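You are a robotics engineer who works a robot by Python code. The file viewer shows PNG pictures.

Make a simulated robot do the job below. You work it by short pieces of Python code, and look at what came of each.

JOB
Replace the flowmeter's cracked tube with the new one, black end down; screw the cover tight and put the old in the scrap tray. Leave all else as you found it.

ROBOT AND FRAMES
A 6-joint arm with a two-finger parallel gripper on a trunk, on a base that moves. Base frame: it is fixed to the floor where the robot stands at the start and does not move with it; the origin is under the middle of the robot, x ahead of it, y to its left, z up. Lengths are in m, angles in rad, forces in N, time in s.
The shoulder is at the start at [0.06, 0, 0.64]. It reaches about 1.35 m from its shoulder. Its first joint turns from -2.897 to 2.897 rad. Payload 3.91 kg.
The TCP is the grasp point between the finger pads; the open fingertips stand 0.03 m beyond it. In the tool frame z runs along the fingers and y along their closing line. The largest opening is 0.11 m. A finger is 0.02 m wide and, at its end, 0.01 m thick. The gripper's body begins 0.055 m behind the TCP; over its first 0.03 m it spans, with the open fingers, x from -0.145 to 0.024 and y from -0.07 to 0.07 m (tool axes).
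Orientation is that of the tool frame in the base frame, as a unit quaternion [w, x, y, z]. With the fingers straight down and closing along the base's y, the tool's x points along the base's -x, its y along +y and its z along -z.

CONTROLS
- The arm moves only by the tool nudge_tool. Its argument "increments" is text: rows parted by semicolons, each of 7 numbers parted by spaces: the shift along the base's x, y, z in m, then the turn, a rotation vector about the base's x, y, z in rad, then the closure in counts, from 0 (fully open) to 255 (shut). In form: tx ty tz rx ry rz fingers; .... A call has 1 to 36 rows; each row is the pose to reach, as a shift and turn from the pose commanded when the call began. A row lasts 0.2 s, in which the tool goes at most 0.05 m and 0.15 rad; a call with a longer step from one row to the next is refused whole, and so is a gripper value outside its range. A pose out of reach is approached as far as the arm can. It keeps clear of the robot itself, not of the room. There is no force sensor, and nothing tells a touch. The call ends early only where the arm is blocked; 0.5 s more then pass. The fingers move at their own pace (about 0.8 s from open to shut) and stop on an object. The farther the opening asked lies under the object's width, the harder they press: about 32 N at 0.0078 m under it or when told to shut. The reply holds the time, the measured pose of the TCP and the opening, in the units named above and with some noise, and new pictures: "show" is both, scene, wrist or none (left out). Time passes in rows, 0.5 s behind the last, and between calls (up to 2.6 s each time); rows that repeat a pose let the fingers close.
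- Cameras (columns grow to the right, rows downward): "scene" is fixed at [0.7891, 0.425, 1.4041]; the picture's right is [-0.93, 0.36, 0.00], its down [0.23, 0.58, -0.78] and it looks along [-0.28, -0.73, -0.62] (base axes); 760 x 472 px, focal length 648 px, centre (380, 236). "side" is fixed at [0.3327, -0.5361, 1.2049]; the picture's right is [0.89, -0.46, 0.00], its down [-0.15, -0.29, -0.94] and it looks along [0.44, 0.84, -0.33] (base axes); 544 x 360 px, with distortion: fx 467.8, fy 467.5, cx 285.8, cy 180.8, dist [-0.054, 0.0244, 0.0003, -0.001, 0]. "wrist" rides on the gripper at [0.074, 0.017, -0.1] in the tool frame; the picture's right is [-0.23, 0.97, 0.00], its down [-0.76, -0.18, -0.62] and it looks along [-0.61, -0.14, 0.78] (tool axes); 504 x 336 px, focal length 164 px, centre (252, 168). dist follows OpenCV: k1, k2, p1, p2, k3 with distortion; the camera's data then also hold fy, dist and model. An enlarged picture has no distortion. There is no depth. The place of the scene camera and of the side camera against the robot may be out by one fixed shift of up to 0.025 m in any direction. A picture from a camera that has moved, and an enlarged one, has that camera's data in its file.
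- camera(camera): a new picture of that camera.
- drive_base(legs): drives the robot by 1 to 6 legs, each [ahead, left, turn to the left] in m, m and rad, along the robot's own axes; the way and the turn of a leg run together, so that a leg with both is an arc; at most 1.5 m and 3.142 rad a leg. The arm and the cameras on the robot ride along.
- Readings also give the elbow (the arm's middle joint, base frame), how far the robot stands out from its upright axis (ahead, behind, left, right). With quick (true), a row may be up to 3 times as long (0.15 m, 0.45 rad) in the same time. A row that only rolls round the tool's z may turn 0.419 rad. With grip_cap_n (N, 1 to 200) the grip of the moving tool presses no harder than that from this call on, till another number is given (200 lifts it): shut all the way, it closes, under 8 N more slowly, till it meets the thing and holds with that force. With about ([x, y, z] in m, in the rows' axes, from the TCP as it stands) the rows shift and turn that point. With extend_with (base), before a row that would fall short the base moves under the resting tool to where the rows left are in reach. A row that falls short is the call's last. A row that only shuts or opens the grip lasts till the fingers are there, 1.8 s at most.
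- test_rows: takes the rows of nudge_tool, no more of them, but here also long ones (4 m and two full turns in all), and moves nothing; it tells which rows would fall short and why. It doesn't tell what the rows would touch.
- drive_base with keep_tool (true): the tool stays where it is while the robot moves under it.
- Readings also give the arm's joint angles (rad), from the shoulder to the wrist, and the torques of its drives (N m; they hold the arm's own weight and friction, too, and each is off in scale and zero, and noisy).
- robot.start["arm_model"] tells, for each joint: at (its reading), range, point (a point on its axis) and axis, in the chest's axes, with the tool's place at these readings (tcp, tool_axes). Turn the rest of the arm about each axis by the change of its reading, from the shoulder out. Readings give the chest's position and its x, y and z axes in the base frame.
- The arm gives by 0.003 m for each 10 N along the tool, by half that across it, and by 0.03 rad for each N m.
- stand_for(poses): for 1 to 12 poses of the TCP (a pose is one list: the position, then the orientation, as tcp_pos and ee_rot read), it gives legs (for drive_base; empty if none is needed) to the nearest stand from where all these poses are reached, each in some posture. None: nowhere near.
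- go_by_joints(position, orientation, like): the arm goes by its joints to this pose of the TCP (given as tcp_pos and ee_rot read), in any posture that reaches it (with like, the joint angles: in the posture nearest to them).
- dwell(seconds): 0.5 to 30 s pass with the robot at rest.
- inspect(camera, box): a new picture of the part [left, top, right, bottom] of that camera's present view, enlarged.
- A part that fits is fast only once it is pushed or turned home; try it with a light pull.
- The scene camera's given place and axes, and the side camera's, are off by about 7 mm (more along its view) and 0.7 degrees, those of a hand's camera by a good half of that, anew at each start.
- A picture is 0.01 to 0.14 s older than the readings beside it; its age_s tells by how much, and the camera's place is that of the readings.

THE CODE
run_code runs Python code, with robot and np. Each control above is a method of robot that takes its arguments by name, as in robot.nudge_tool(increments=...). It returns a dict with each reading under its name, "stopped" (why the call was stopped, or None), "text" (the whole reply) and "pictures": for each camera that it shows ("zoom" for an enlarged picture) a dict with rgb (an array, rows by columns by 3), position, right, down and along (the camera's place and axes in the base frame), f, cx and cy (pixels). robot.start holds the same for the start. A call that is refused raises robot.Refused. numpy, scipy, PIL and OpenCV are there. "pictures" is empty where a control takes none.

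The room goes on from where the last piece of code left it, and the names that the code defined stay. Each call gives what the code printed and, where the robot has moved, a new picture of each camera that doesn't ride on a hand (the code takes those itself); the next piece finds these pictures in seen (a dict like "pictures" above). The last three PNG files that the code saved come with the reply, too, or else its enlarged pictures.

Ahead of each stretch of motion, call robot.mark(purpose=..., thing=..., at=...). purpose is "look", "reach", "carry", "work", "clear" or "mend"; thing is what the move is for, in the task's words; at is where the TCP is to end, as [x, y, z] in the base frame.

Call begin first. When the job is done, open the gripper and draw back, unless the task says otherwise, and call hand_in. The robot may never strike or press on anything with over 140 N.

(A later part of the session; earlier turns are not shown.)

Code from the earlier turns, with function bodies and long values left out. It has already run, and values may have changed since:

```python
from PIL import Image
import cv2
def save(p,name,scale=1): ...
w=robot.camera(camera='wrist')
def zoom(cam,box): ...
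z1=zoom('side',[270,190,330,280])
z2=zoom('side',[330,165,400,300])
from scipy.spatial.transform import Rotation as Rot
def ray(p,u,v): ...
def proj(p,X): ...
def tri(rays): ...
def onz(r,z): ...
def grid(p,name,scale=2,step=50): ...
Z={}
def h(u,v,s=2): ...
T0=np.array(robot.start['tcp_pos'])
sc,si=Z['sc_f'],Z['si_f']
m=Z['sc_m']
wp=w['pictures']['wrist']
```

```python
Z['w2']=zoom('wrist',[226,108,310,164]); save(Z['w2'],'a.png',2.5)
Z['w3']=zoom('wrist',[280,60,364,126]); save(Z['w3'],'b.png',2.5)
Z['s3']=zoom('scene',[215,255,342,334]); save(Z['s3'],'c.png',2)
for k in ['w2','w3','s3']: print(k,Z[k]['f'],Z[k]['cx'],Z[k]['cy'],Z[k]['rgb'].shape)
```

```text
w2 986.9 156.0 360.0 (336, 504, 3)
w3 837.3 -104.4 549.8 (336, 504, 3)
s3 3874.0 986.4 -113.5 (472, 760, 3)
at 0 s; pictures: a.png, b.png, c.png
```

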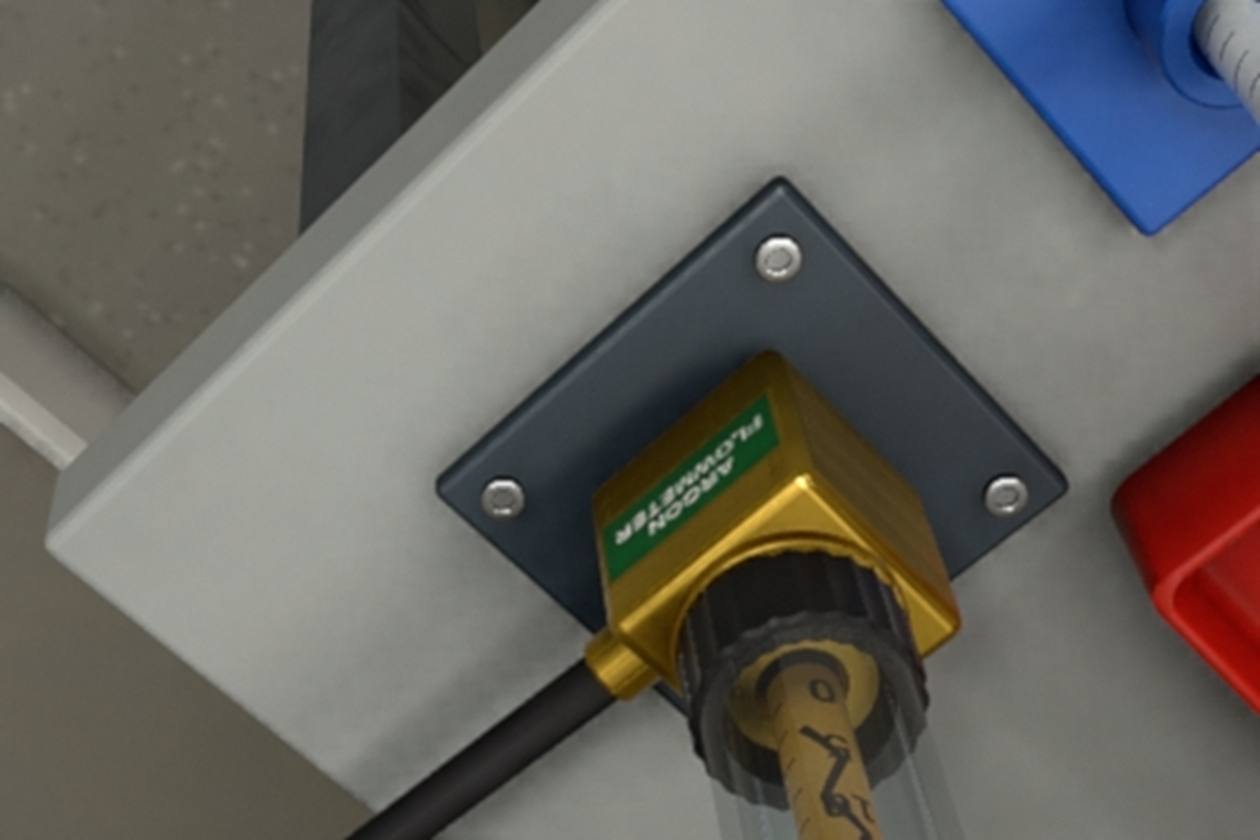

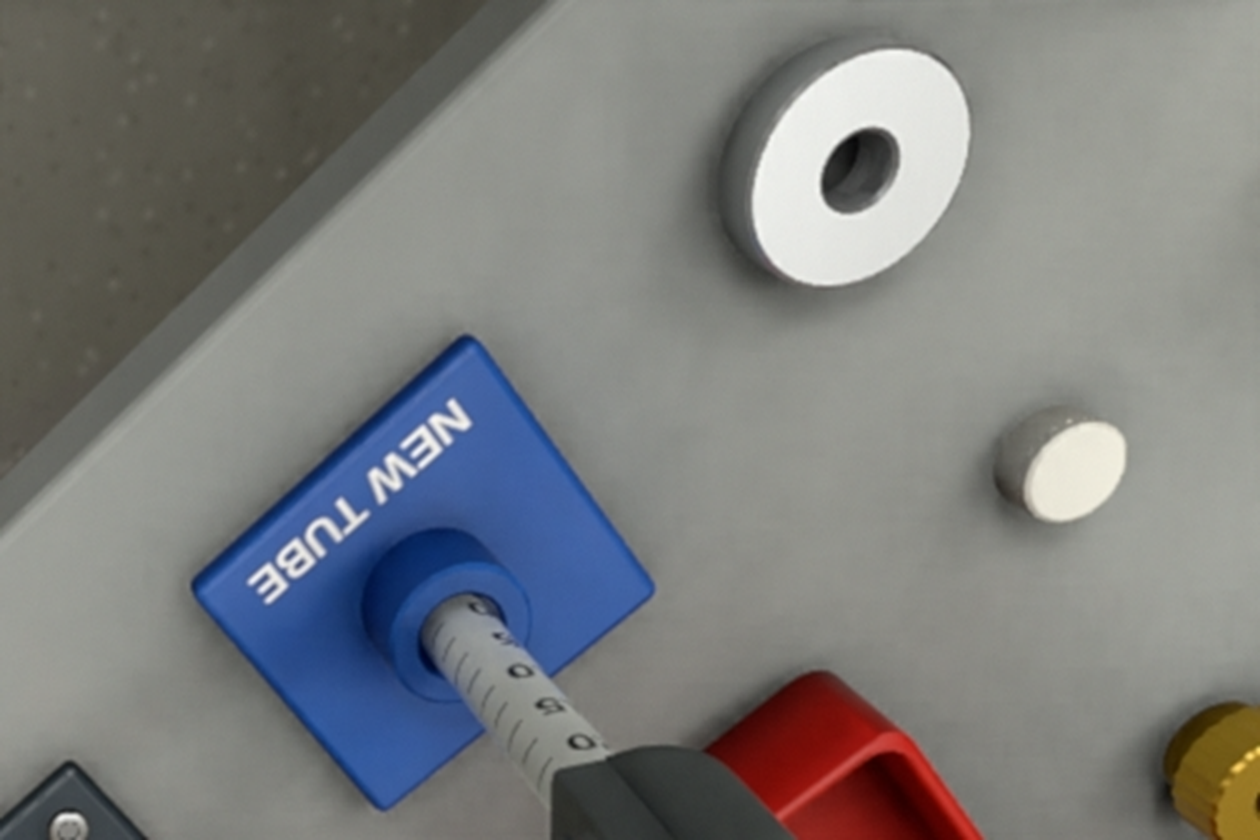

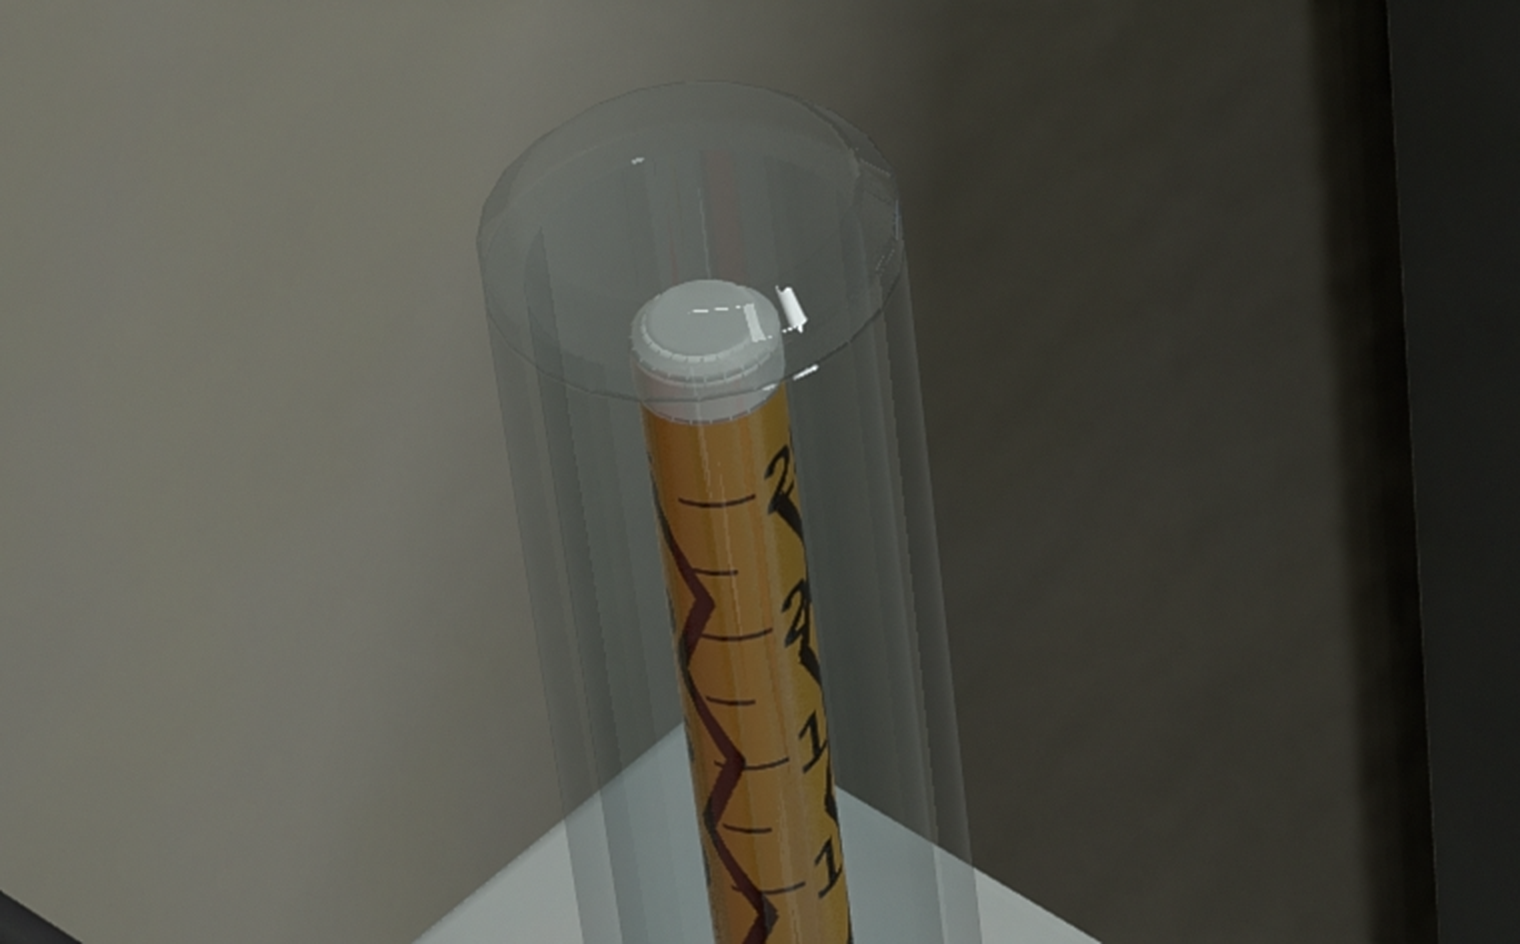

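```python
Z['w4']=zoom('wrist',[110,135,230,240]); save(Z['w4'],'a.png',2.5)
Z['w5']=zoom('wrist',[290,105,420,215]); save(Z['w5'],'b.png',2.5)
Z['d2']=zoom('side',[245,95,336,155]); save(Z['d2'],'c.png',2.5)
for k in ['w4','w5','d2']: print(k,Z[k]['f'],Z[k]['cx'],Z[k]['cy'],Z[k]['rgb'].shape)
```

```text
w4 526.3 514.4 105.6 (336, 504, 3)
w5 502.4 -62.6 192.4 (336, 504, 3)
d2 2784.6 243.8 512.2 (358, 544, 3)
at 0 s; pictures: a.png, b.png, c.png
```

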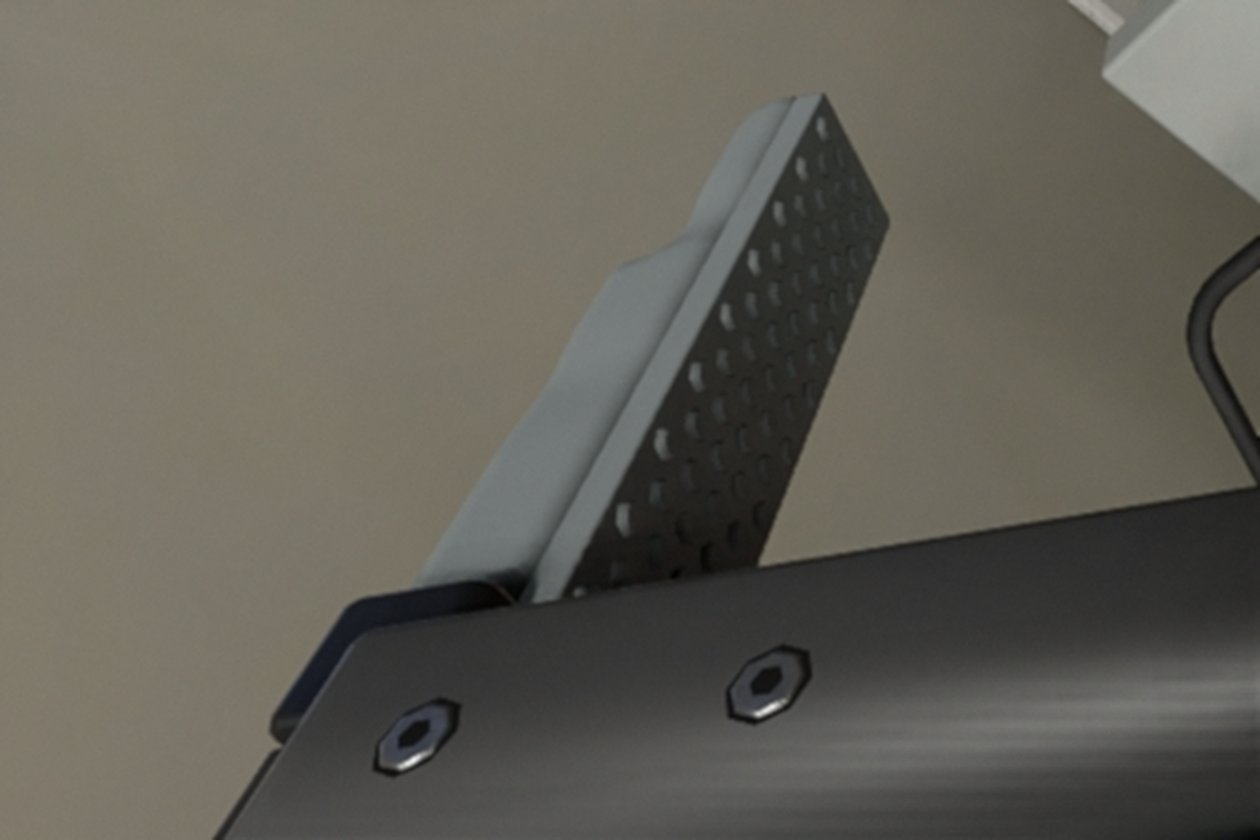

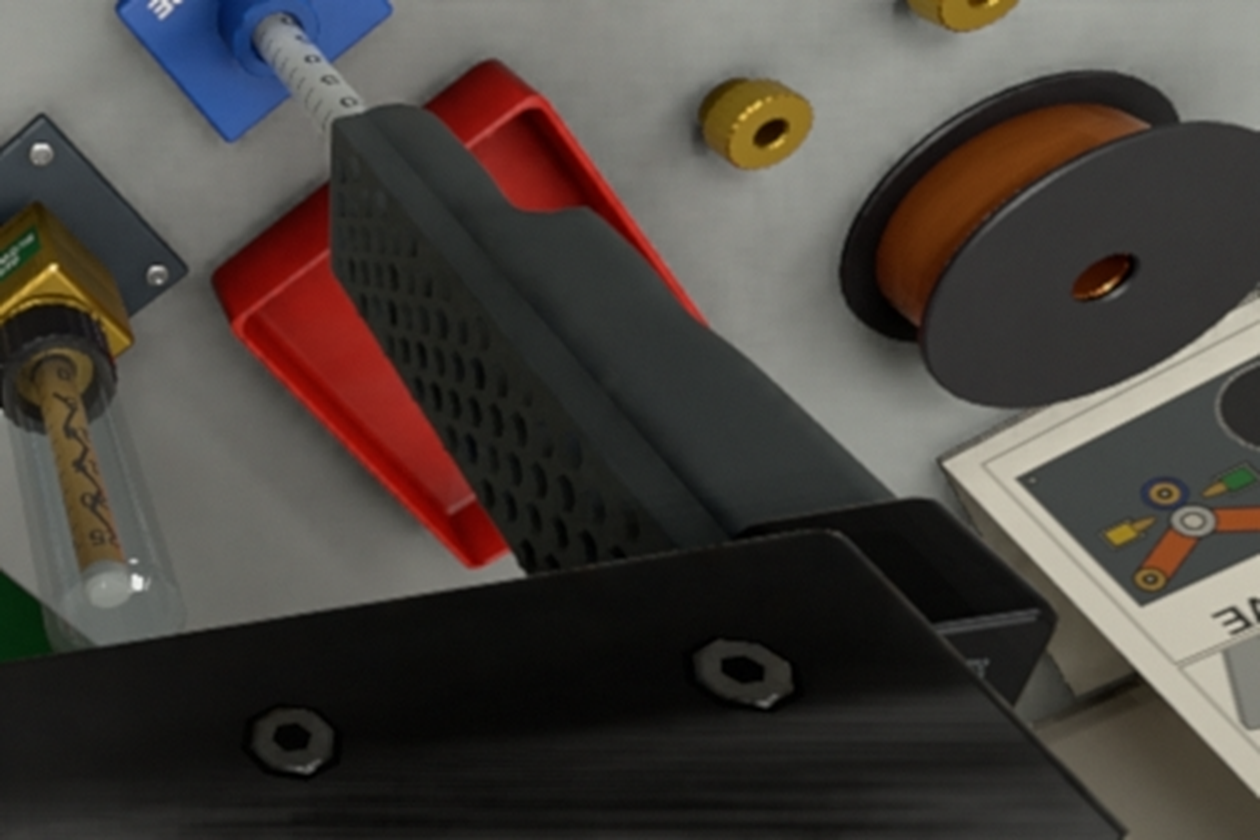

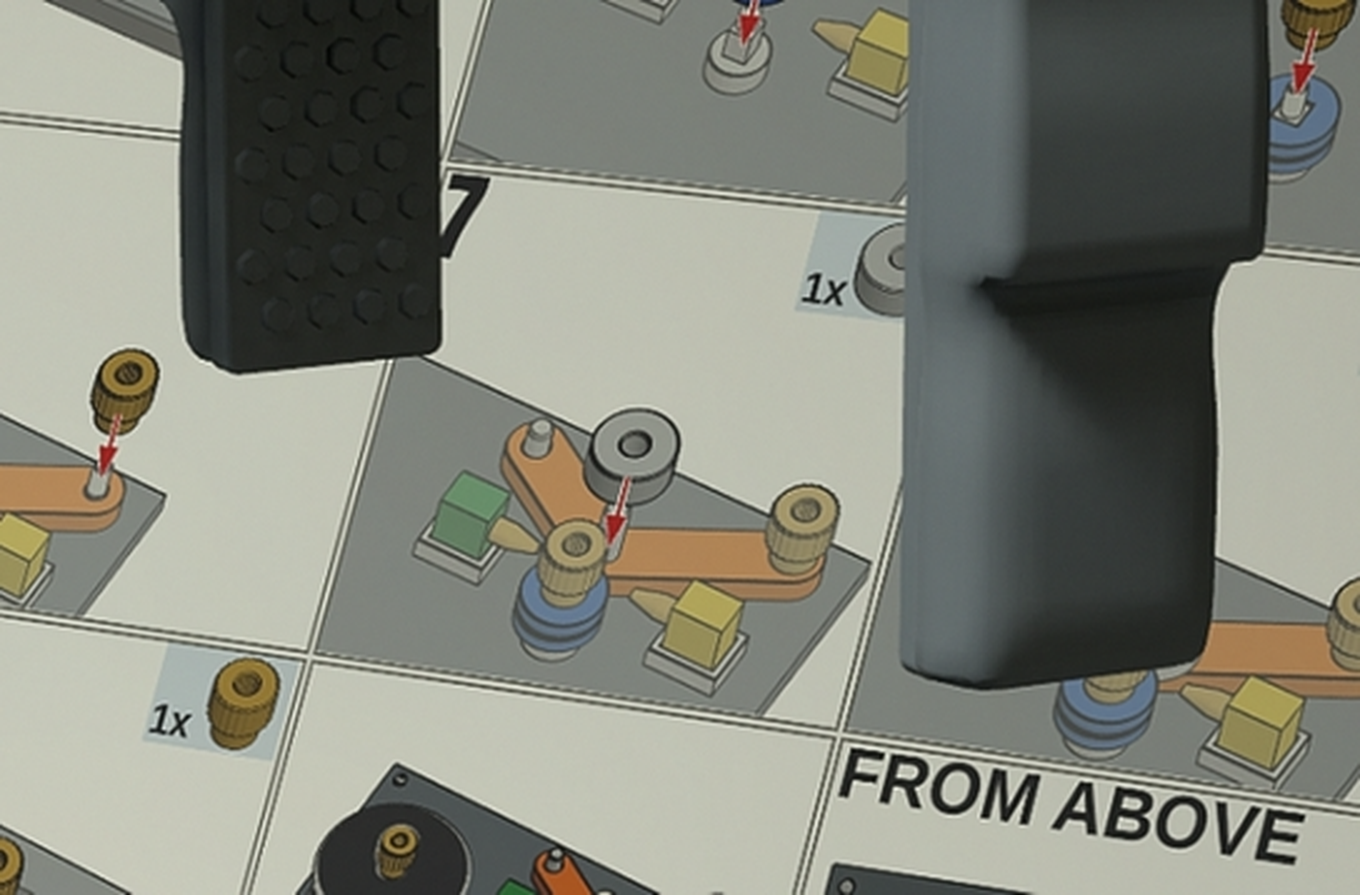

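```python
from scipy.optimize import least_squares
def q2R(q): return Rot.from_quat([q[1],q[2],q[3],q[0]]).as_matrix()
FR={0:dict(p=np.array(robot.start['tcp_pos']),R=q2R(robot.start['ee_rot']),o=robot.start['opening'])}
OBS=[]
def ob(cam,pic,fr,s,sig,**pts):
    for n,(u,v) in pts.items():
        OBS.append(dict(cam=cam,pic={a:b for a,b in pic.items() if a!='rgb'},fr=fr,n=n,uv=np.array([(u+.5)/s,(v+.5)/s]),sig=sig/s))
# tool points: t_<kind>_<sx><sy>, signs in tool axes (p/m)
G0=dict(fw=(.01,.0004),tz=(.03,.0007),ty=(0,.0004),rx=(.0245,.002),ra=(.043,.01),rb=(.026,.01),rz=(-.065,.01),sx=(.006,.005),sy=(.016,.005),sz=(-.045,.01))
def toolpt(n,g,o):
    _,k,s=n.split('_'); sx=1 if s[0]=='p' else -1; sy=1 if s[1]=='p' else -1
    if k=='tip': return np.array([sx*g['fw'],sy*(o/2+g['ty']),g['tz']])
    if k=='ra': return np.array([sx*g['rx'],sy*g['ra'],g['rz']])
    if k=='rb': return np.array([sx*g['rx'],sy*g['rb'],g['rz']])
    if k=='fs': return np.array([sx*g['sx'],sy*(o/2+g['sy']),g['sz']])
CAL=dict(scene=np.zeros(6),side=np.zeros(6),wrist=np.zeros(6))
def corr(cam,pic,c=None,F=None,dF=None):
    c=CAL[cam] if c is None else c
    q=dict(pic); ax=np.array([pic['right'],pic['down'],pic['along']],float).T; pos=np.array(pic['position'],float)
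    U,_,Vt=np.linalg.svd(ax); ax=U@Vt
    if cam=='wrist':
        pos=pos+ax@c[:3]; ax=ax@Rot.from_rotvec(c[3:]).as_matrix()
        if dF is not None:
            D=Rot.from_rotvec(dF[3:]).as_matrix(); pos=F['p']+dF[:3]+D@(pos-F['p']); ax=D@ax
    else:
        pos=pos+c[:3]; ax=Rot.from_rotvec(c[3:]).as_matrix()@ax
    q['position']=pos;q['right'],q['down'],q['along']=ax.T
    return q
PT={}; GEO={k:v[0] for k,v in G0.items()}; DF={}
CONS=[]
def solve(verbose=True):
    names=sorted({o['n'] for o in OBS if not o['n'].startswith('t_')})
    for n in names:
        if n not in PT:
            rs=[ray(corr(o['cam'],o['pic']),*o['uv']) for o in OBS if o['n']==n]
            PT[n]=tri(rs)[0] if len(rs)>1 else onz(rs[0],0.83)
    frs=sorted(FR); gk=list(G0)
    x0=np.concatenate([CAL['scene'],CAL['side'],CAL['wrist'],np.zeros(3),[GEO[k] for k in gk]]+[DF.get(f,np.zeros(6)) for f in frs]+[PT[n] for n in names])
    def un(x):
        c=dict(scene=x[:6],side=x[6:12],wrist=x[12:18]); sh=x[18:21]; i=21
        g=dict(zip(gk,x[i:i+len(gk)])); i+=len(gk)
        df={f:x[i+6*j:i+6*j+6] for j,f in enumerate(frs)}; i+=6*len(frs)
        P={n:x[i+3*j:i+3*j+3] for j,n in enumerate(names)}
        return c,sh,g,df,P
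    def res(x):
        c,sh,g,df,P=un(x); R=[]; cache={}
        for o in OBS:
            F=FR[o['fr']]; d=df[o['fr']]
            key=(o['cam'],o['fr'] if o['cam']=='wrist' else 0)
            if key not in cache: cache[key]=corr(o['cam'],o['pic'],c[o['cam']],F,d)
            q=dict(o['pic']); q.update({k:cache[key][k] for k in('position','right','down','along')})
            if o['n'].startswith('t_'):
                kk=('R',o['fr'])
                if kk not in cache: cache[kk]=Rot.from_rotvec(d[3:]).as_matrix()@F['R']
                X=F['p']+d[:3]+cache[kk]@toolpt(o['n'],g,F['o'])
            else: X=P[o['n']]
            R.append((proj(q,X)-o['uv'])/o['sig'])
        R+= [(c['scene'][:3]-sh)/.006,(c['side'][:3]-sh)/.006,sh/.015,c['scene'][3:]/.009,c['side'][3:]/.009,c['wrist'][:3]/.003,c['wrist'][3:]/.005]
        R.append(np.array([(g[k]-G0[k][0])/G0[k][1] for k in gk]))
        for f in frs: R+=[df[f][:3]/.0005,df[f][3:]/.002]
        for fn in CONS: R.append(np.atleast_1d(fn(P)))
        return np.concatenate(R)
    s=least_squares(res,x0,x_scale=0.001,loss='soft_l1',f_scale=2.)
    c,sh,g,df,P=un(s.x); CAL.update(c);GEO.update(g);DF.update(df);PT.update(P)
    cov=np.linalg.pinv(s.jac.T@s.jac); sd=un(np.sqrt(np.diag(cov)))[4]
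    r=res(s.x)
    if verbose:
        print('cost',s.cost,'n',len(OBS)); print(CAL); print({k:round(float(v),4) for k,v in g.items()}); print(DF)
        for n in names: print(n,P[n],'+-',sd[n]*1000)
        for i,o in enumerate(OBS):
            if np.abs(r[2*i:2*i+2]).max()>2: print('  big',o['cam'],o['fr'],o['n'],r[2*i:2*i+2])
ob('scene',Z['s1'],0,2,2.5,A=(1191,405),C=(731,858),D=(229,513))
ob('scene',Z['s2'],0,2,2.5,wash=(1309,798),hold=(492,297),Nbl=(824,369))
ob('scene',Z['s3'],0,2,3,old=(705,320)); ob('scene',Z['s3'],0,2,6,cov=(690,236))
ob('scene',Z['sc_m'],0,2,2,new=(1208,504))
ob('scene',Z['sc_f'],0,2,3,t_tip_mm=(517,484),t_tip_pm=(638,461))
ob('scene',Z['sc_f'],0,2,2,t_rb_mp=(645,131),t_ra_mp=(709,200),t_fs_mp=(928,386),t_fs_pp=(1012,371))
ob('side',Z['si_m2'],0,2.5,2,A=(405,586),B=(848,716))
ob('side',Z['d1'],0,2.5,2.5,wash=(236,357),hold=(953,376),cap=(538,122),Nbl=(658,609))
ob('side',Z['si_m'],0,2.5,3,old=(670,150)); ob('side',Z['si_m'],0,2.5,6,cov=(675,83))
ob('side',z1,0,2,2,new=(513,43))
ob('side',Z['d2'],0,2.5,4,t_tip_pp=(232,374),t_tip_mp=(441,353))
ob('side',Z['si_f'],0,2,1.5,t_ra_pp=(285,69),t_rb_pp=(331,73),t_rb_pm=(454,86),t_ra_pm=(511,92),t_fs_pm=(681,197),t_fs_mm=(740,194))
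ob('wrist',Z['w2'],0,2.5,2,A=(778,258),B=(502,498),C=(1006,495))
ob('wrist',Z['w3'],0,2.5,2.5,wash=(860,169),cap=(1076,470),hold=(461,631),Nbl=(456,399))
ob('wrist',Z['w1'],0,2.5,3,old=(570,745))
ob('wrist',Z['w4'],0,2.5,3,t_tip_pm=(824,92),t_tip_mm=(890,220),t_ra_pm=(414,735),t_rb_pm=(767,682))
ob('wrist',Z['w5'],0,2.5,4,t_tip_pp=(332,120),t_tip_mp=(332,268),t_ra_pp=(741,670),t_rb_pp=(292,737))
CONS[:]=[lambda P:np.array([P['A'][2]-P['B'][2],P['A'][2]-P['C'][2],P['A'][2]-P['D'][2]])/.0002,
 lambda P:(P['A']+P['D']-P['B']-P['C'])[:2]/.0002,
 lambda P:((P['A']+P['D'])/2-P['cov'])[:2]/.0005]
solve()
```

```text
cost 13.834798544396431 n 48
{'scene': array([ 0.0014,  0.0064, -0.0079, -0.0033,  0.0067,  0.0006]), 'side': array([ 0.0016,  0.0218, -0.014 ,  0.0011, -0.0005,  0.0048]), 'wrist': array([-0.0043,  0.0018, -0.0039,  0.0047,  0.0067,  0.0003])}
{'fw': 0.0096, 'tz': 0.0302, 'ty': 0.0004, 'rx': 0.0234, 'ra': 0.0457, 'rb': 0.0251, 'rz': -0.0631, 'sx': 0.0055, 'sy': 0.0155, 'sz': -0.0476}
{0: array([-0.    , -0.    ,  0.    , -0.0001, -0.0008,  0.0001])}
A [ 0.6768 -0.0134  0.8308] +- [1.0863 0.942  2.0595]
B [ 0.7095 -0.0654  0.8308] +- [1.2416 0.9333 2.0655]
C [0.7287 0.0193 0.8308] +- [1.3633 1.0765 2.0682]
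D [ 0.7614 -0.0327  0.8308] +- [1.5266 1.0168 2.0675]
Nbl [0.6148 0.0592 0.8307] +- [0.933  1.1913 2.0579]
cap [0.6493 0.1611 0.8353] +- [1.1884 1.9098 2.2598]
cov [ 0.7193 -0.0229  0.9958] +- [1.2456 1.0054 1.2761]
hold [0.6469 0.0546 0.8518] +- [0.9907 1.1497 1.9294]
new [0.6468 0.0544 0.9429] +- [0.9291 1.1568 1.4176]
old [ 0.719  -0.023   0.9865] +- [1.1802 0.8943 1.2158]
wash [0.5937 0.1205 0.8364] +- [0.9529 1.496  2.0456]
at 0 s; pictures: none, as the robot has not moved
```

```python
def R_(cam,pic,u,v,s): return ray(corr(cam,pic),(u+.5)/s,(v+.5)/s)
AX=np.array([.7191,-.0230])
def zat(r,xy,rad=0):
    # height where ray passes the near side (rad) of vertical axis; and lateral miss
    o,d=r; dh=d[:2]/np.linalg.norm(d[:2]); t=((np.array(xy)-o[:2])@dh-rad)/np.linalg.norm(d[:2])
    lat=(o[:2]-xy)@np.array([dh[1],-dh[0]])
    return round(float(o[2]+t*d[2]),4),round(float(lat),4)
print('cover edges side',zat(R_('side',Z['si_m'],555,85,2.5),AX),zat(R_('side',Z['si_m'],795,85,2.5),AX))
print('cover edges side low',zat(R_('side',Z['si_m'],523,700,2.5),AX),zat(R_('side',Z['si_m'],753,700,2.5),AX))
print('cover edges scene',zat(R_('scene',Z['s3'],477,245,2),AX),zat(R_('scene',Z['s3'],903,235,2),AX))
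print('ring edges',zat(R_('side',Z['si_m2'],596,105,2.5),AX),zat(R_('side',Z['si_m2'],882,115,2.5),AX))
print('ring top front',zat(R_('side',Z['si_m2'],735,160,2.5),AX,.02),'ring bottom front',zat(R_('side',Z['si_m2'],730,291,2.5),AX,.02),'collar bottom',zat(R_('side',Z['si_m2'],728,320,2.5),AX,.0205))
print('old tube edges',zat(R_('side',Z['si_m'],626,190,2.5),AX),zat(R_('side',Z['si_m'],710,190,2.5),AX))
N=PT['new'][:2]
print('new tube edges',zat(R_('side',Z['d1'],898,200,2.5),N),zat(R_('side',Z['d1'],1011,200,2.5),N))
print('holder bore',zat(R_('scene',Z['s2'],412,297,2),N),zat(R_('scene',Z['s2'],572,297,2),N))
print('blue corner', tri([R_('scene',Z['s2'],915,428,2),R_('side',Z['d1'],572,672,2.5)]))
print('table corner', onz(R_('wrist',Z['w2'],48,545,2.5),.82), tri([R_('wrist',Z['w2'],48,545,2.5),R_('side',robot.start['pictures']['side'],411,328,1)]))
print('tray rim corners')
print(tri([R_('side',Z['si_m'],485,790,2.5),R_('wrist',Z['w5'],236,322,2.5),R_('scene',Z['s1'],675,885,2)]))
print(tri([R_('side',Z['si_m'],788,468,2.5),R_('wrist',Z['w5'],470,565,2.5)]))
print(onz(R_('side',Z['si_m'],280,372,2.5),.85), onz(R_('wrist',Z['w5'],540,98,2.5),.85))
Z['s4']=zoom('scene',[240,315,330,385]); save(Z['s4'],'a.png',2)
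Z['d3']=zoom('side',[260,160,500,330]); save(Z['d3'],'b.png',2.5)
```

```text
cover edges side (0.9952, -0.0162) (0.9971, 0.0165)
cover edges side low (0.901, -0.0162) (0.9039, 0.0167)
cover edges scene (0.998, -0.0163) (0.993, 0.016)
ring edges (0.8946, -0.0181) (0.8965, 0.0186)
ring top front (0.8978, 0.0002) ring bottom front (0.8793, 0.0006) collar bottom (0.8754, 0.0006)
old tube edges (0.9803, -0.0056) (0.981, 0.0059)
new tube edges (0.8722, -0.0057) (0.8723, 0.006)
holder bore (0.8516, -0.0076) (0.8516, 0.0073)
blue corner (array([0.6068, 0.0634, 0.8231]), [4.1727729561591826e-05, 4.1727729561677904e-05])
table corner [ 0.706  -0.1475  0.82  ] (array([ 0.7057, -0.1474,  0.8195]), [0.000505352210133195, 0.000505352210133197])
tray rim corners
(array([0.7369, 0.0387, 0.8564]), [0.0010389827997300514, 0.0006130130966133132, 0.0004595156783031385])
(array([0.8631, 0.1204, 0.8586]), [0.0007350261526431745, 0.0007350261526433111])
[0.8187 0.226  0.85  ] [0.6835 0.1301 0.85  ]
at 0 s; pictures: a.png, b.png
```

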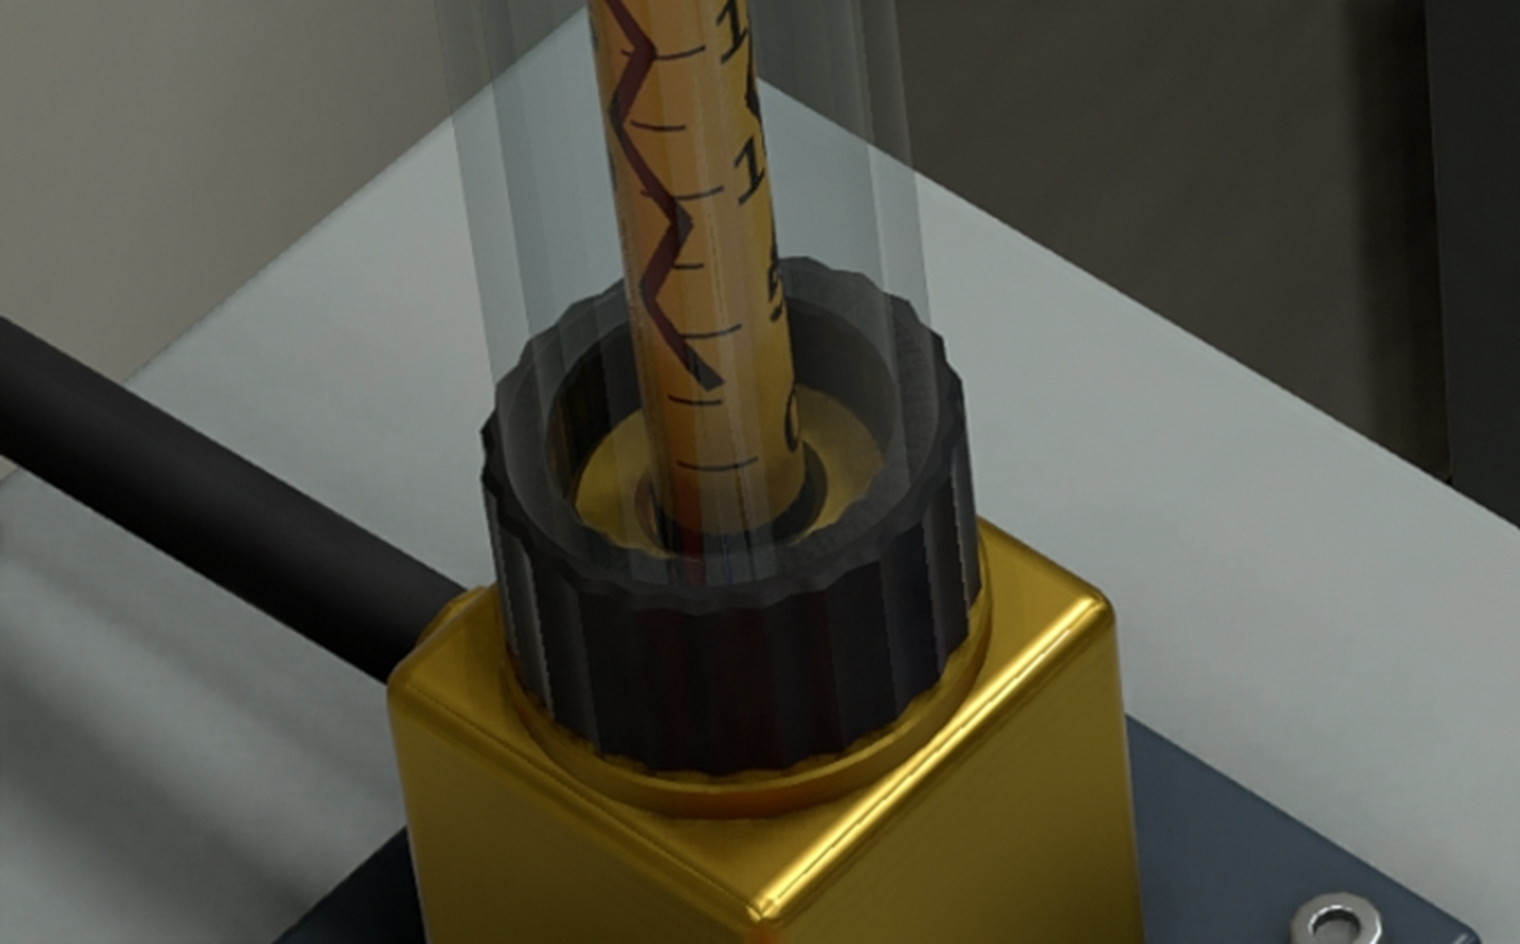

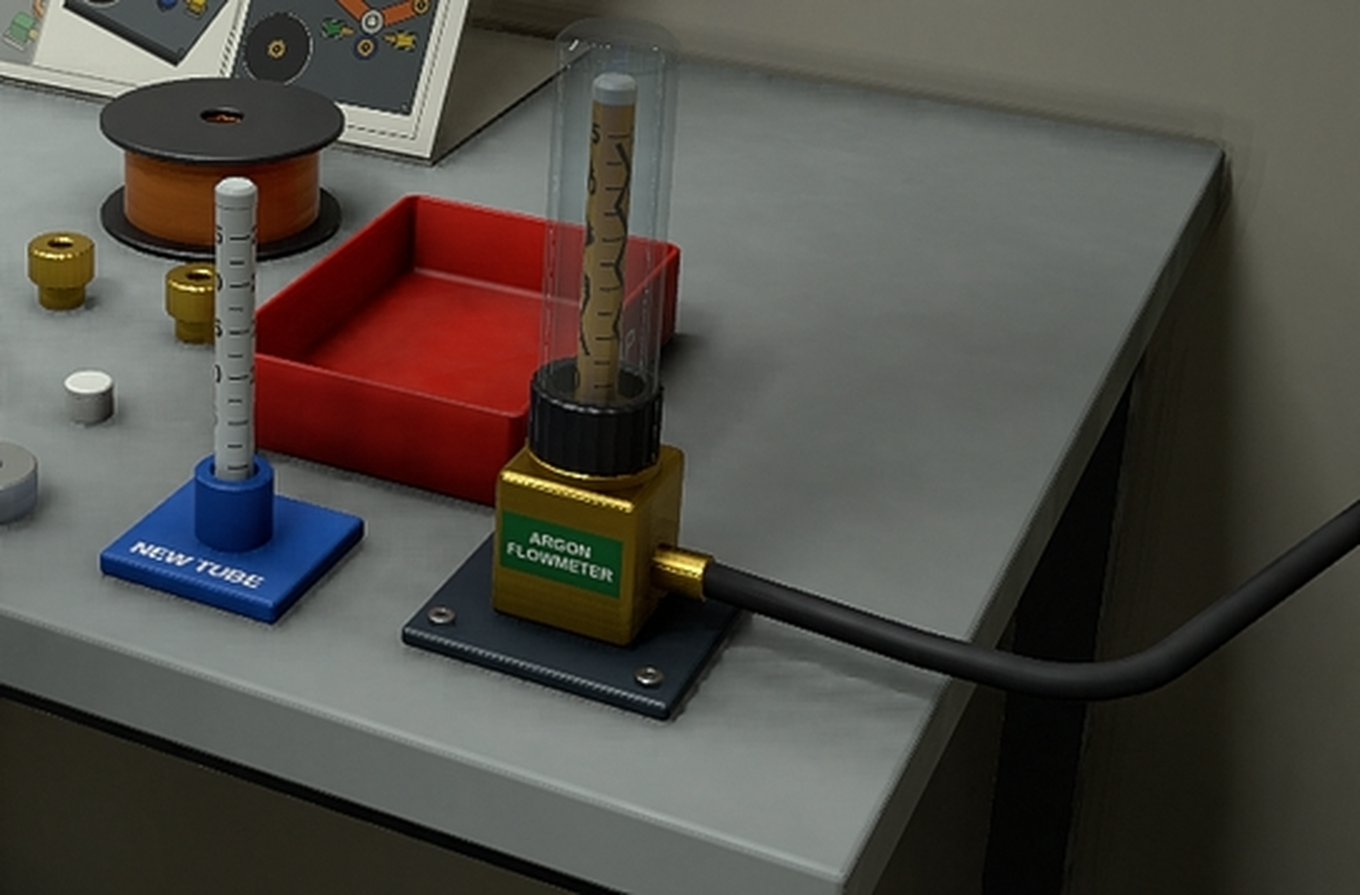

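```python
SC=robot.start['pictures']['scene']; SI=robot.start['pictures']['side']; WR=robot.start['pictures']['wrist']
print('hose bend',tri([R_('scene',SC,197,327,1),R_('wrist',WR,241,175,1),R_('side',SI,458,290,1)]))
# hose further on: match side points to the scene curve
cur=[(u,327+(195-u)*0.265) for u in range(0,185,3)]
for uv in [(500,265),(525,230),(543,203)]:
    best=min(((tri([R_('side',SI,*uv,1),R_('scene',SC,*c,1)]),c) for c in cur),key=lambda t:t[0][1][0]); print(uv,best)
print('far table corner',onz(R_('side',Z['d3'],1222,150,2.5),.822))
print('card corner',onz(R_('side',Z['d3'],432,162,2.5),.822),'spool top',tri([R_('side',Z['d3'],221,116,2.5),R_('wrist',Z['w5'],1103,278,2.5)]))
print('knob',tri([R_('side',Z['d3'],200,273,2.5),R_('wrist',Z['w5'],770,131,2.5)]))
RD=np.diag([-1.,1,-1])
def Rz(a): return Rot.from_rotvec([0,0,a]).as_matrix()
def ori(psi,lean=0.):
    # lean>0: the fingers tip toward tool -x (the wrist camera's side goes down)
    return Rz(psi)@RD@Rot.from_rotvec([0,-lean,0]).as_matrix()
def cnt(o): return float(np.clip(255*(1-o/.11),0,255))
CMD=dict(p=np.array(robot.start['tcp_pos']),R=RD.copy(),g=0.)
def rows_of(poses):
    out=[];prev=np.zeros(3)
    for p,R,g in poses:
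        rv=Rot.from_matrix(R@CMD['R'].T).as_rotvec()
        out.append(' '.join('%.5f'%x for x in list(p-CMD['p'])+list(rv))+' %d'%round(g))
    return '; '.join(out)
def steps(poses):
    p0,R0=CMD['p'],CMD['R'];a=[];b=[]
    for p,R,g in poses:
        a.append(np.linalg.norm(p-p0)); b.append(Rot.from_matrix(R@R0.T).magnitude()); p0,R0=p,R
    return max(a),max(b)
LOG=[]
def run(poses,**kw):
    r=robot.nudge_tool(increments=rows_of(poses),**kw)
    CMD.update(p=np.array(poses[-1][0],float),R=poses[-1][1],g=poses[-1][2]); LOG.append(r)
    rep(r); return r
def rep(r):
    e=Rot.from_matrix(q2R(r['ee_rot'])@CMD['R'].T).as_rotvec()
    print('t',r['time_s'],'stopped',r['stopped'],'tcp',r['tcp_pos'],'err mm',(np.array(r['tcp_pos'])-CMD['p'])*1000,'rot err',e,'open',r['opening'])
    print('  q',r['joint angles'],'tau',r['joint torques'])
def ease(n,a=.2):
    t=np.arange(1,n+1)/n; v=1/(1-a)
    return np.where(t<a,v*t*t/(2*a),np.where(t>1-a,1-v*(1-t)**2/(2*a),v*(t-a/2)))
PSI0=-2.9
p0=CMD['p'].copy(); p1=np.array([AX[0],AX[1],1.045])
A1=[]
for s in ease(23,.13):
    p=p0+(p1-p0)*s; p[2]=p0[2]+(p1[2]-p0[2])*s**2
    A1.append((p,ori(PSI0*s),cnt(.11+(.07-.11)*s)))
print(steps(A1)); print(robot.test_rows(increments=rows_of(A1))['text'])
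T=A1[::4]+[A1[-1]]+[(np.array([AX[0],AX[1],.978]),ori(a),100) for a in np.linspace(PSI0,2.85,12)]
print(robot.test_rows(increments=rows_of(T))['text'])
```

```text
hose bend (array([ 0.797 , -0.1367,  0.8438]), [0.0010592930419853481, 0.0028587309444795023, 0.0018696473178747264])
(500, 265) ((array([ 0.89  , -0.1274,  0.8516]), [8.941488875372736e-05, 8.941488875366389e-05]), (111, 349.26))
(525, 230) ((array([ 0.9776, -0.0995,  0.8774]), [0.0002719653378107407, 0.0002719653378105627]), (15, 374.7))
(543, 203) ((array([ 0.9965, -0.0932,  0.9055]), [0.01909722718152852, 0.019097227181528516]), (0, 378.675))
far table corner [1.2068 0.1687 0.822 ]
card corner [0.8885 0.3167 0.822 ] spool top (array([0.7732, 0.297 , 0.868 ]), [0.00011290854794447461, 0.00011290854794468447])
knob (array([0.7115, 0.1997, 0.848 ]), [0.000601225614198861, 0.0006012256141990611])
(np.float64(0.009030411468105315), 0.14492753623188478)
every row is in reach
every row is in reach
at 0 s; pictures: scene, side
```

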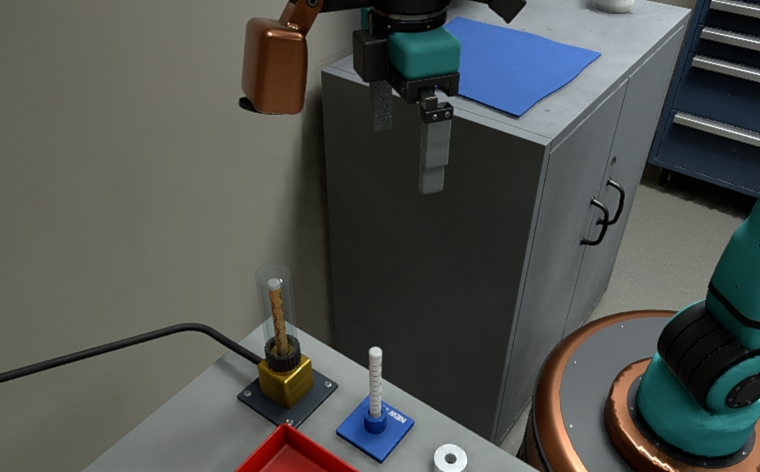

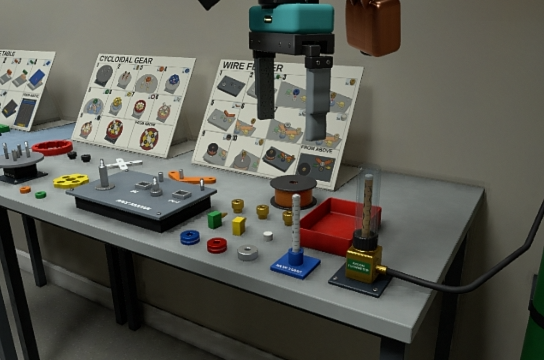

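```python
robot.mark(purpose='reach',thing='cover',at=[float(AX[0]),float(AX[1]),.978])
r=run(A1,show='wrist')
def frame(i,r): FR[i]=dict(p=np.array(r['tcp_pos']),R=q2R(r['ee_rot']),o=r['opening'])
frame(1,r)
def zbox(cam,X,hw,pic=None):
    pic=pic or dict(scene=SC,side=SI)[cam]
    c=proj(corr(cam,pic),X); H,W=pic['rgb'].shape[:2]; hh=hw*H/W
    c[0]=np.clip(c[0],hw,W-hw); c[1]=np.clip(c[1],hh,H-hh)
    return zoom(cam,[int(round(x)) for x in (c[0]-hw,c[1]-hh,c[0]+hw,c[1]+hh)])
W1=r['pictures']['wrist']; save(W1,'a.png',2.5)
Z['f1s']=zbox('scene',[*AX,1.045],120); save(Z['f1s'],'b.png',2)
Z['f1d']=zbox('side',[*AX,1.05],85); save(Z['f1d'],'c.png',2.5)
```

```text
t 6.0 stopped None tcp [0.7184, -0.0231, 1.045] err mm [-0.7 -0.1  0. ] rot err [0.0015 0.0042 0.0071] open 0.0698
  q [0.035, 0.103, 0.0, 1.501, 0.0, 1.538, 2.861] tau [0.81, -31.82, 0.44, -20.72, 0.05, 0.08, 0.06]
at 6 s; pictures: scene, side, a.png, b.png, c.png
```

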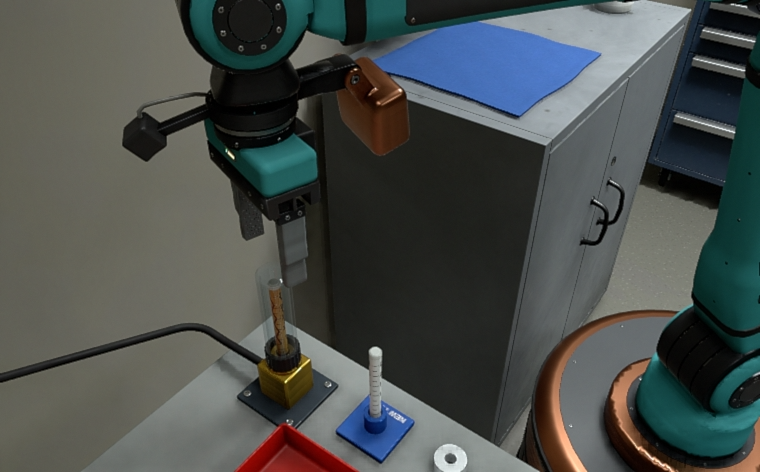

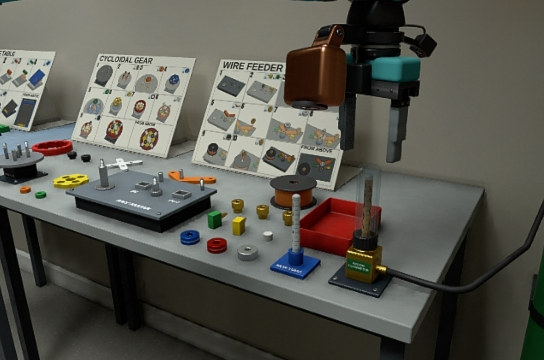

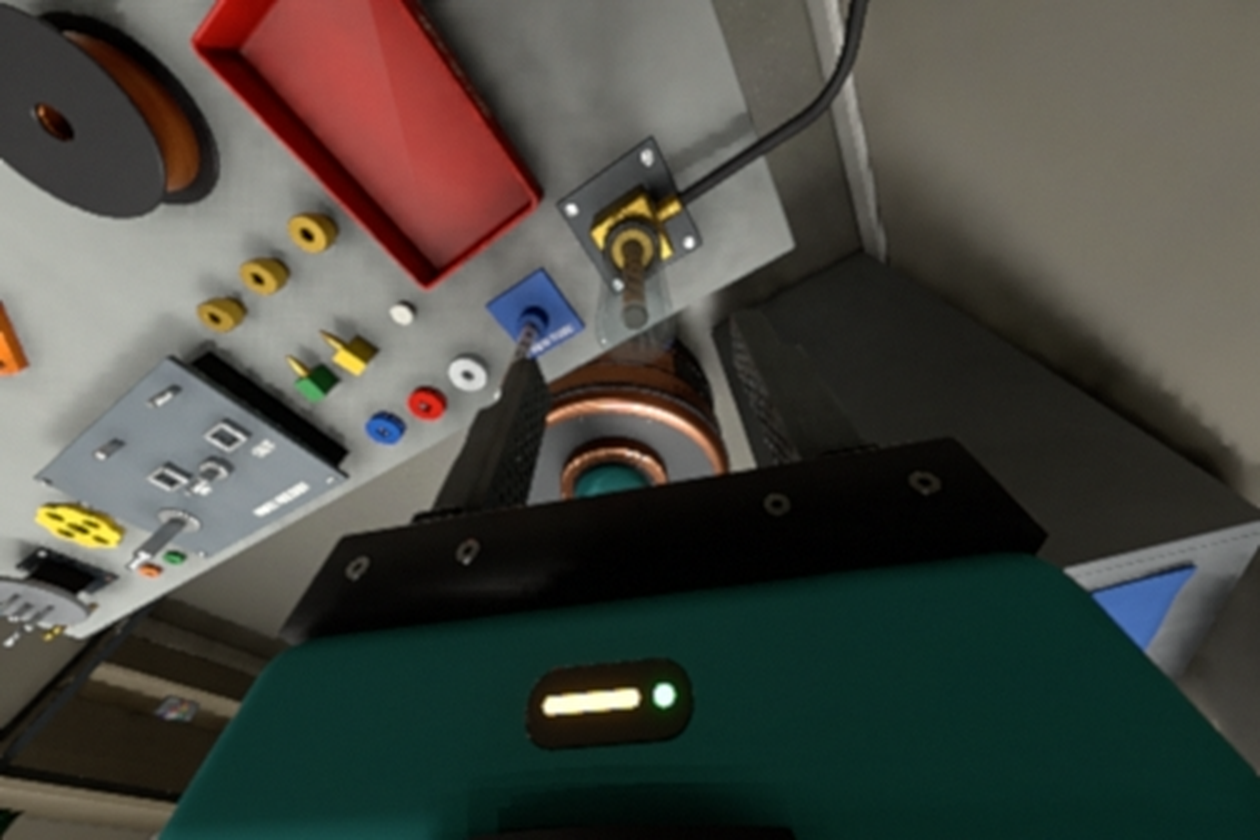

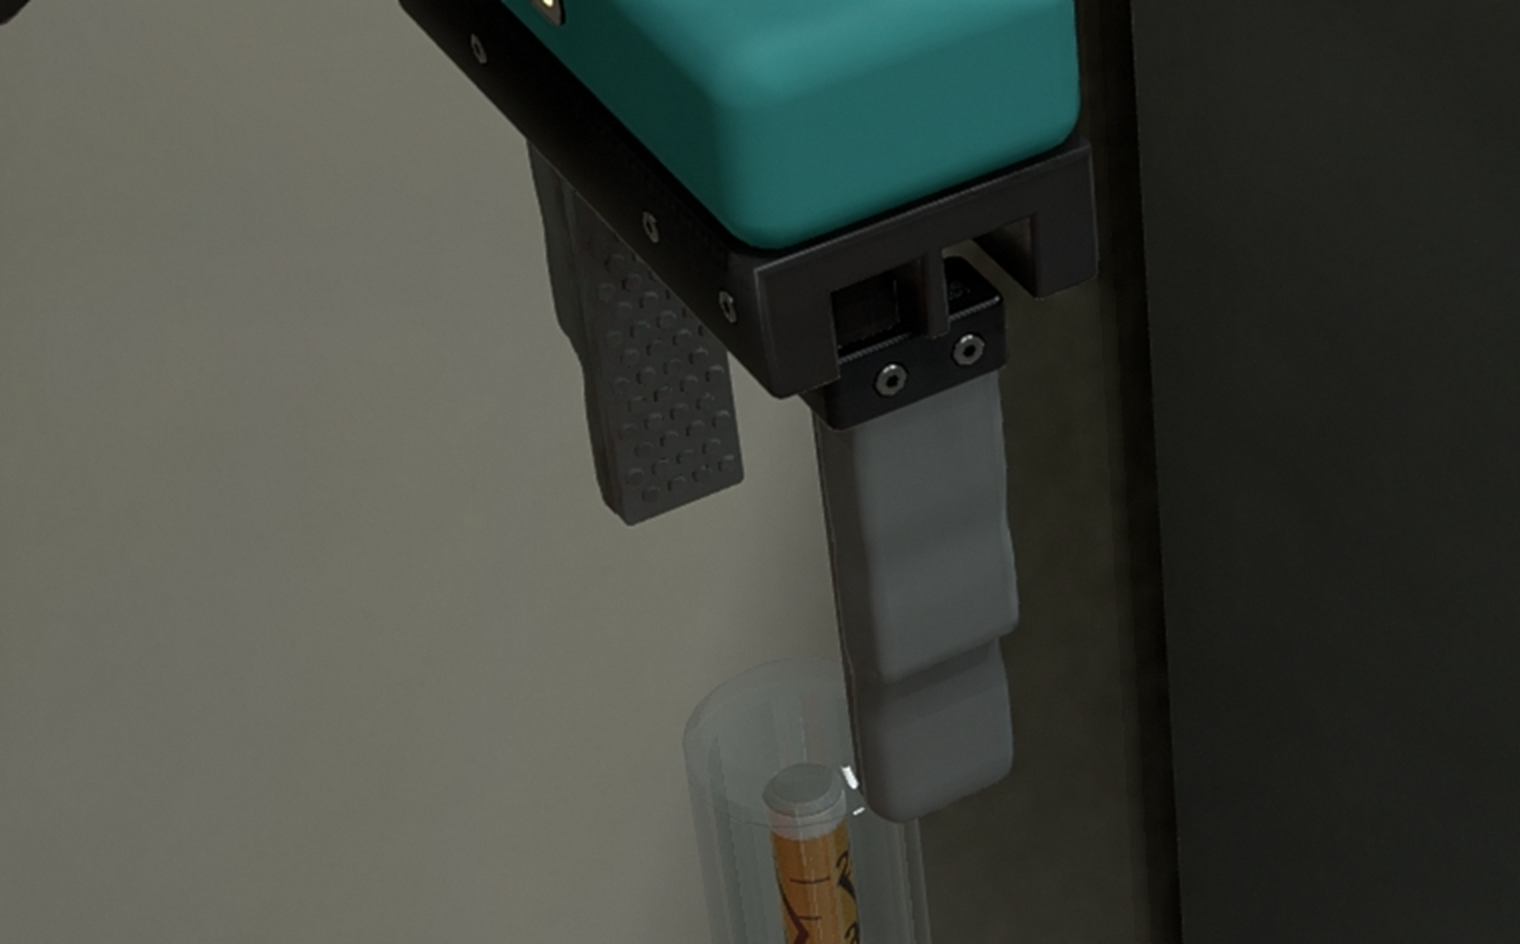

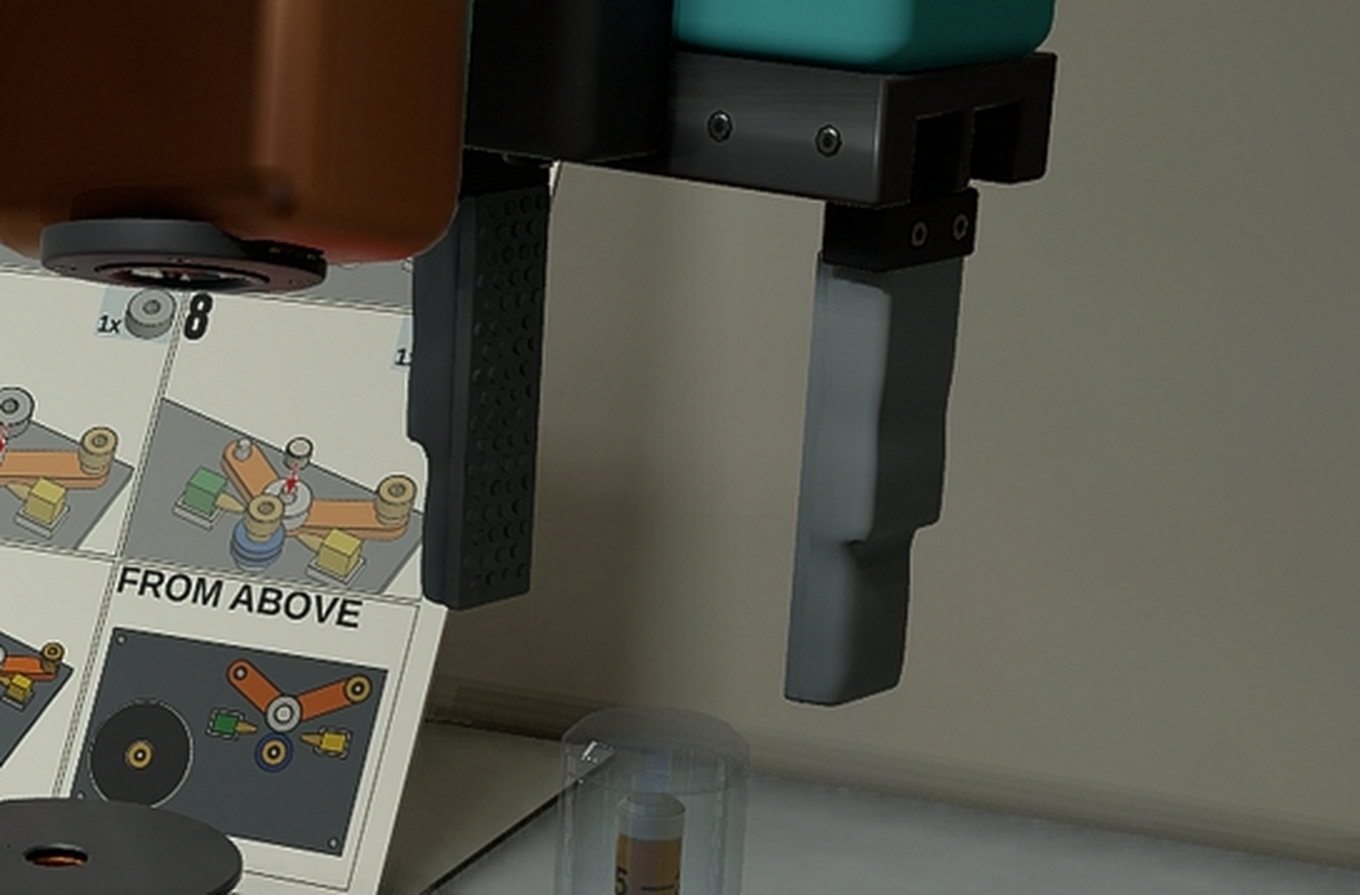

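```python
Z['f1w']=zoom('wrist',[200,50,326,134]); save(Z['f1w'],'a.png',2.5)
Z['f1w2']=zoom('wrist',[140,95,245,165]); save(Z['f1w2'],'b.png',2.5)
print(r['text'])
print({a:b for a,b in Z['f1w'].items() if a!='rgb'}); print({a:b for a,b in W1.items() if a!='rgb'})
F=FR[1]
for pic in (W1,Z['f1w']):
    print(F['R'].T@(pic['position']-F['p']), F['R'].T@pic['along'],F['R'].T@pic['right'])
F=FR[0]
for pic in (WR,Z['w2']):
    print(F['R'].T@(pic['position']-F['p']), F['R'].T@pic['along'],F['R'].T@pic['right'])
```

```text
time_s: 6.0
tcp_pos: [0.7184, -0.0231, 1.045]
ee_rot: [-0.001, 0.992, 0.124, -0.002]
opening: 0.0698
joint angles: [0.035, 0.103, 0.0, 1.501, 0.0, 1.538, 2.861]
joint torques: [0.81, -31.82, 0.44, -20.72, 0.05, 0.08, 0.06]
elbow: [0.1668, -0.0031, 1.2252]
joints allow a turn about the tool's z of: [0.0, -5.76]
robot x, y, heading: [-0.0013, -0.0043, -0.0]
stands out: [0.82, 0.305, 0.305, 0.305]
chest position: [0.0622, 0.0009, 0.6383]
chest axes: [[1.0, 0.0, -0.0035], [0.0, 1.0, 0.0001], [0.0035, -0.0001, 1.0]]
{'position': array([ 0.7944, -0.0211,  1.1448]), 'right': array([ 0.017 , -0.9998,  0.0007]), 'down': array([-0.7798, -0.0128,  0.6259]), 'along': array([-0.6258, -0.0111, -0.7799]), 'f': 657.9, 'cx': 208.0, 'cy': 472.0, 'age_s': 0.057}
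{'position': array([ 0.7944, -0.0211,  1.1448]), 'right': array([ 0.017 , -0.9998,  0.0007]), 'down': array([-0.7798, -0.0128,  0.6259]), 'along': array([-0.6258, -0.0111, -0.7799]), 'f': 164.5, 'cx': 252.0, 'cy': 168.0, 'age_s': 0.057}
[ 0.0738  0.0165 -0.1001] [-0.6064 -0.1413  0.7825] [-0.2296  0.9732 -0.0023]
[ 0.0738  0.0165 -0.1001] [-0.6064 -0.1413  0.7825] [-0.2296  0.9732 -0.0023]
[ 0.0732  0.0182 -0.0992] [-0.6075 -0.1423  0.7814] [-0.2296  0.9733 -0.0012]
[ 0.0732  0.0182 -0.0992] [-0.6075 -0.1423  0.7814] [-0.2296  0.9733 -0.0012]
at 6 s; pictures: a.png, b.png
```

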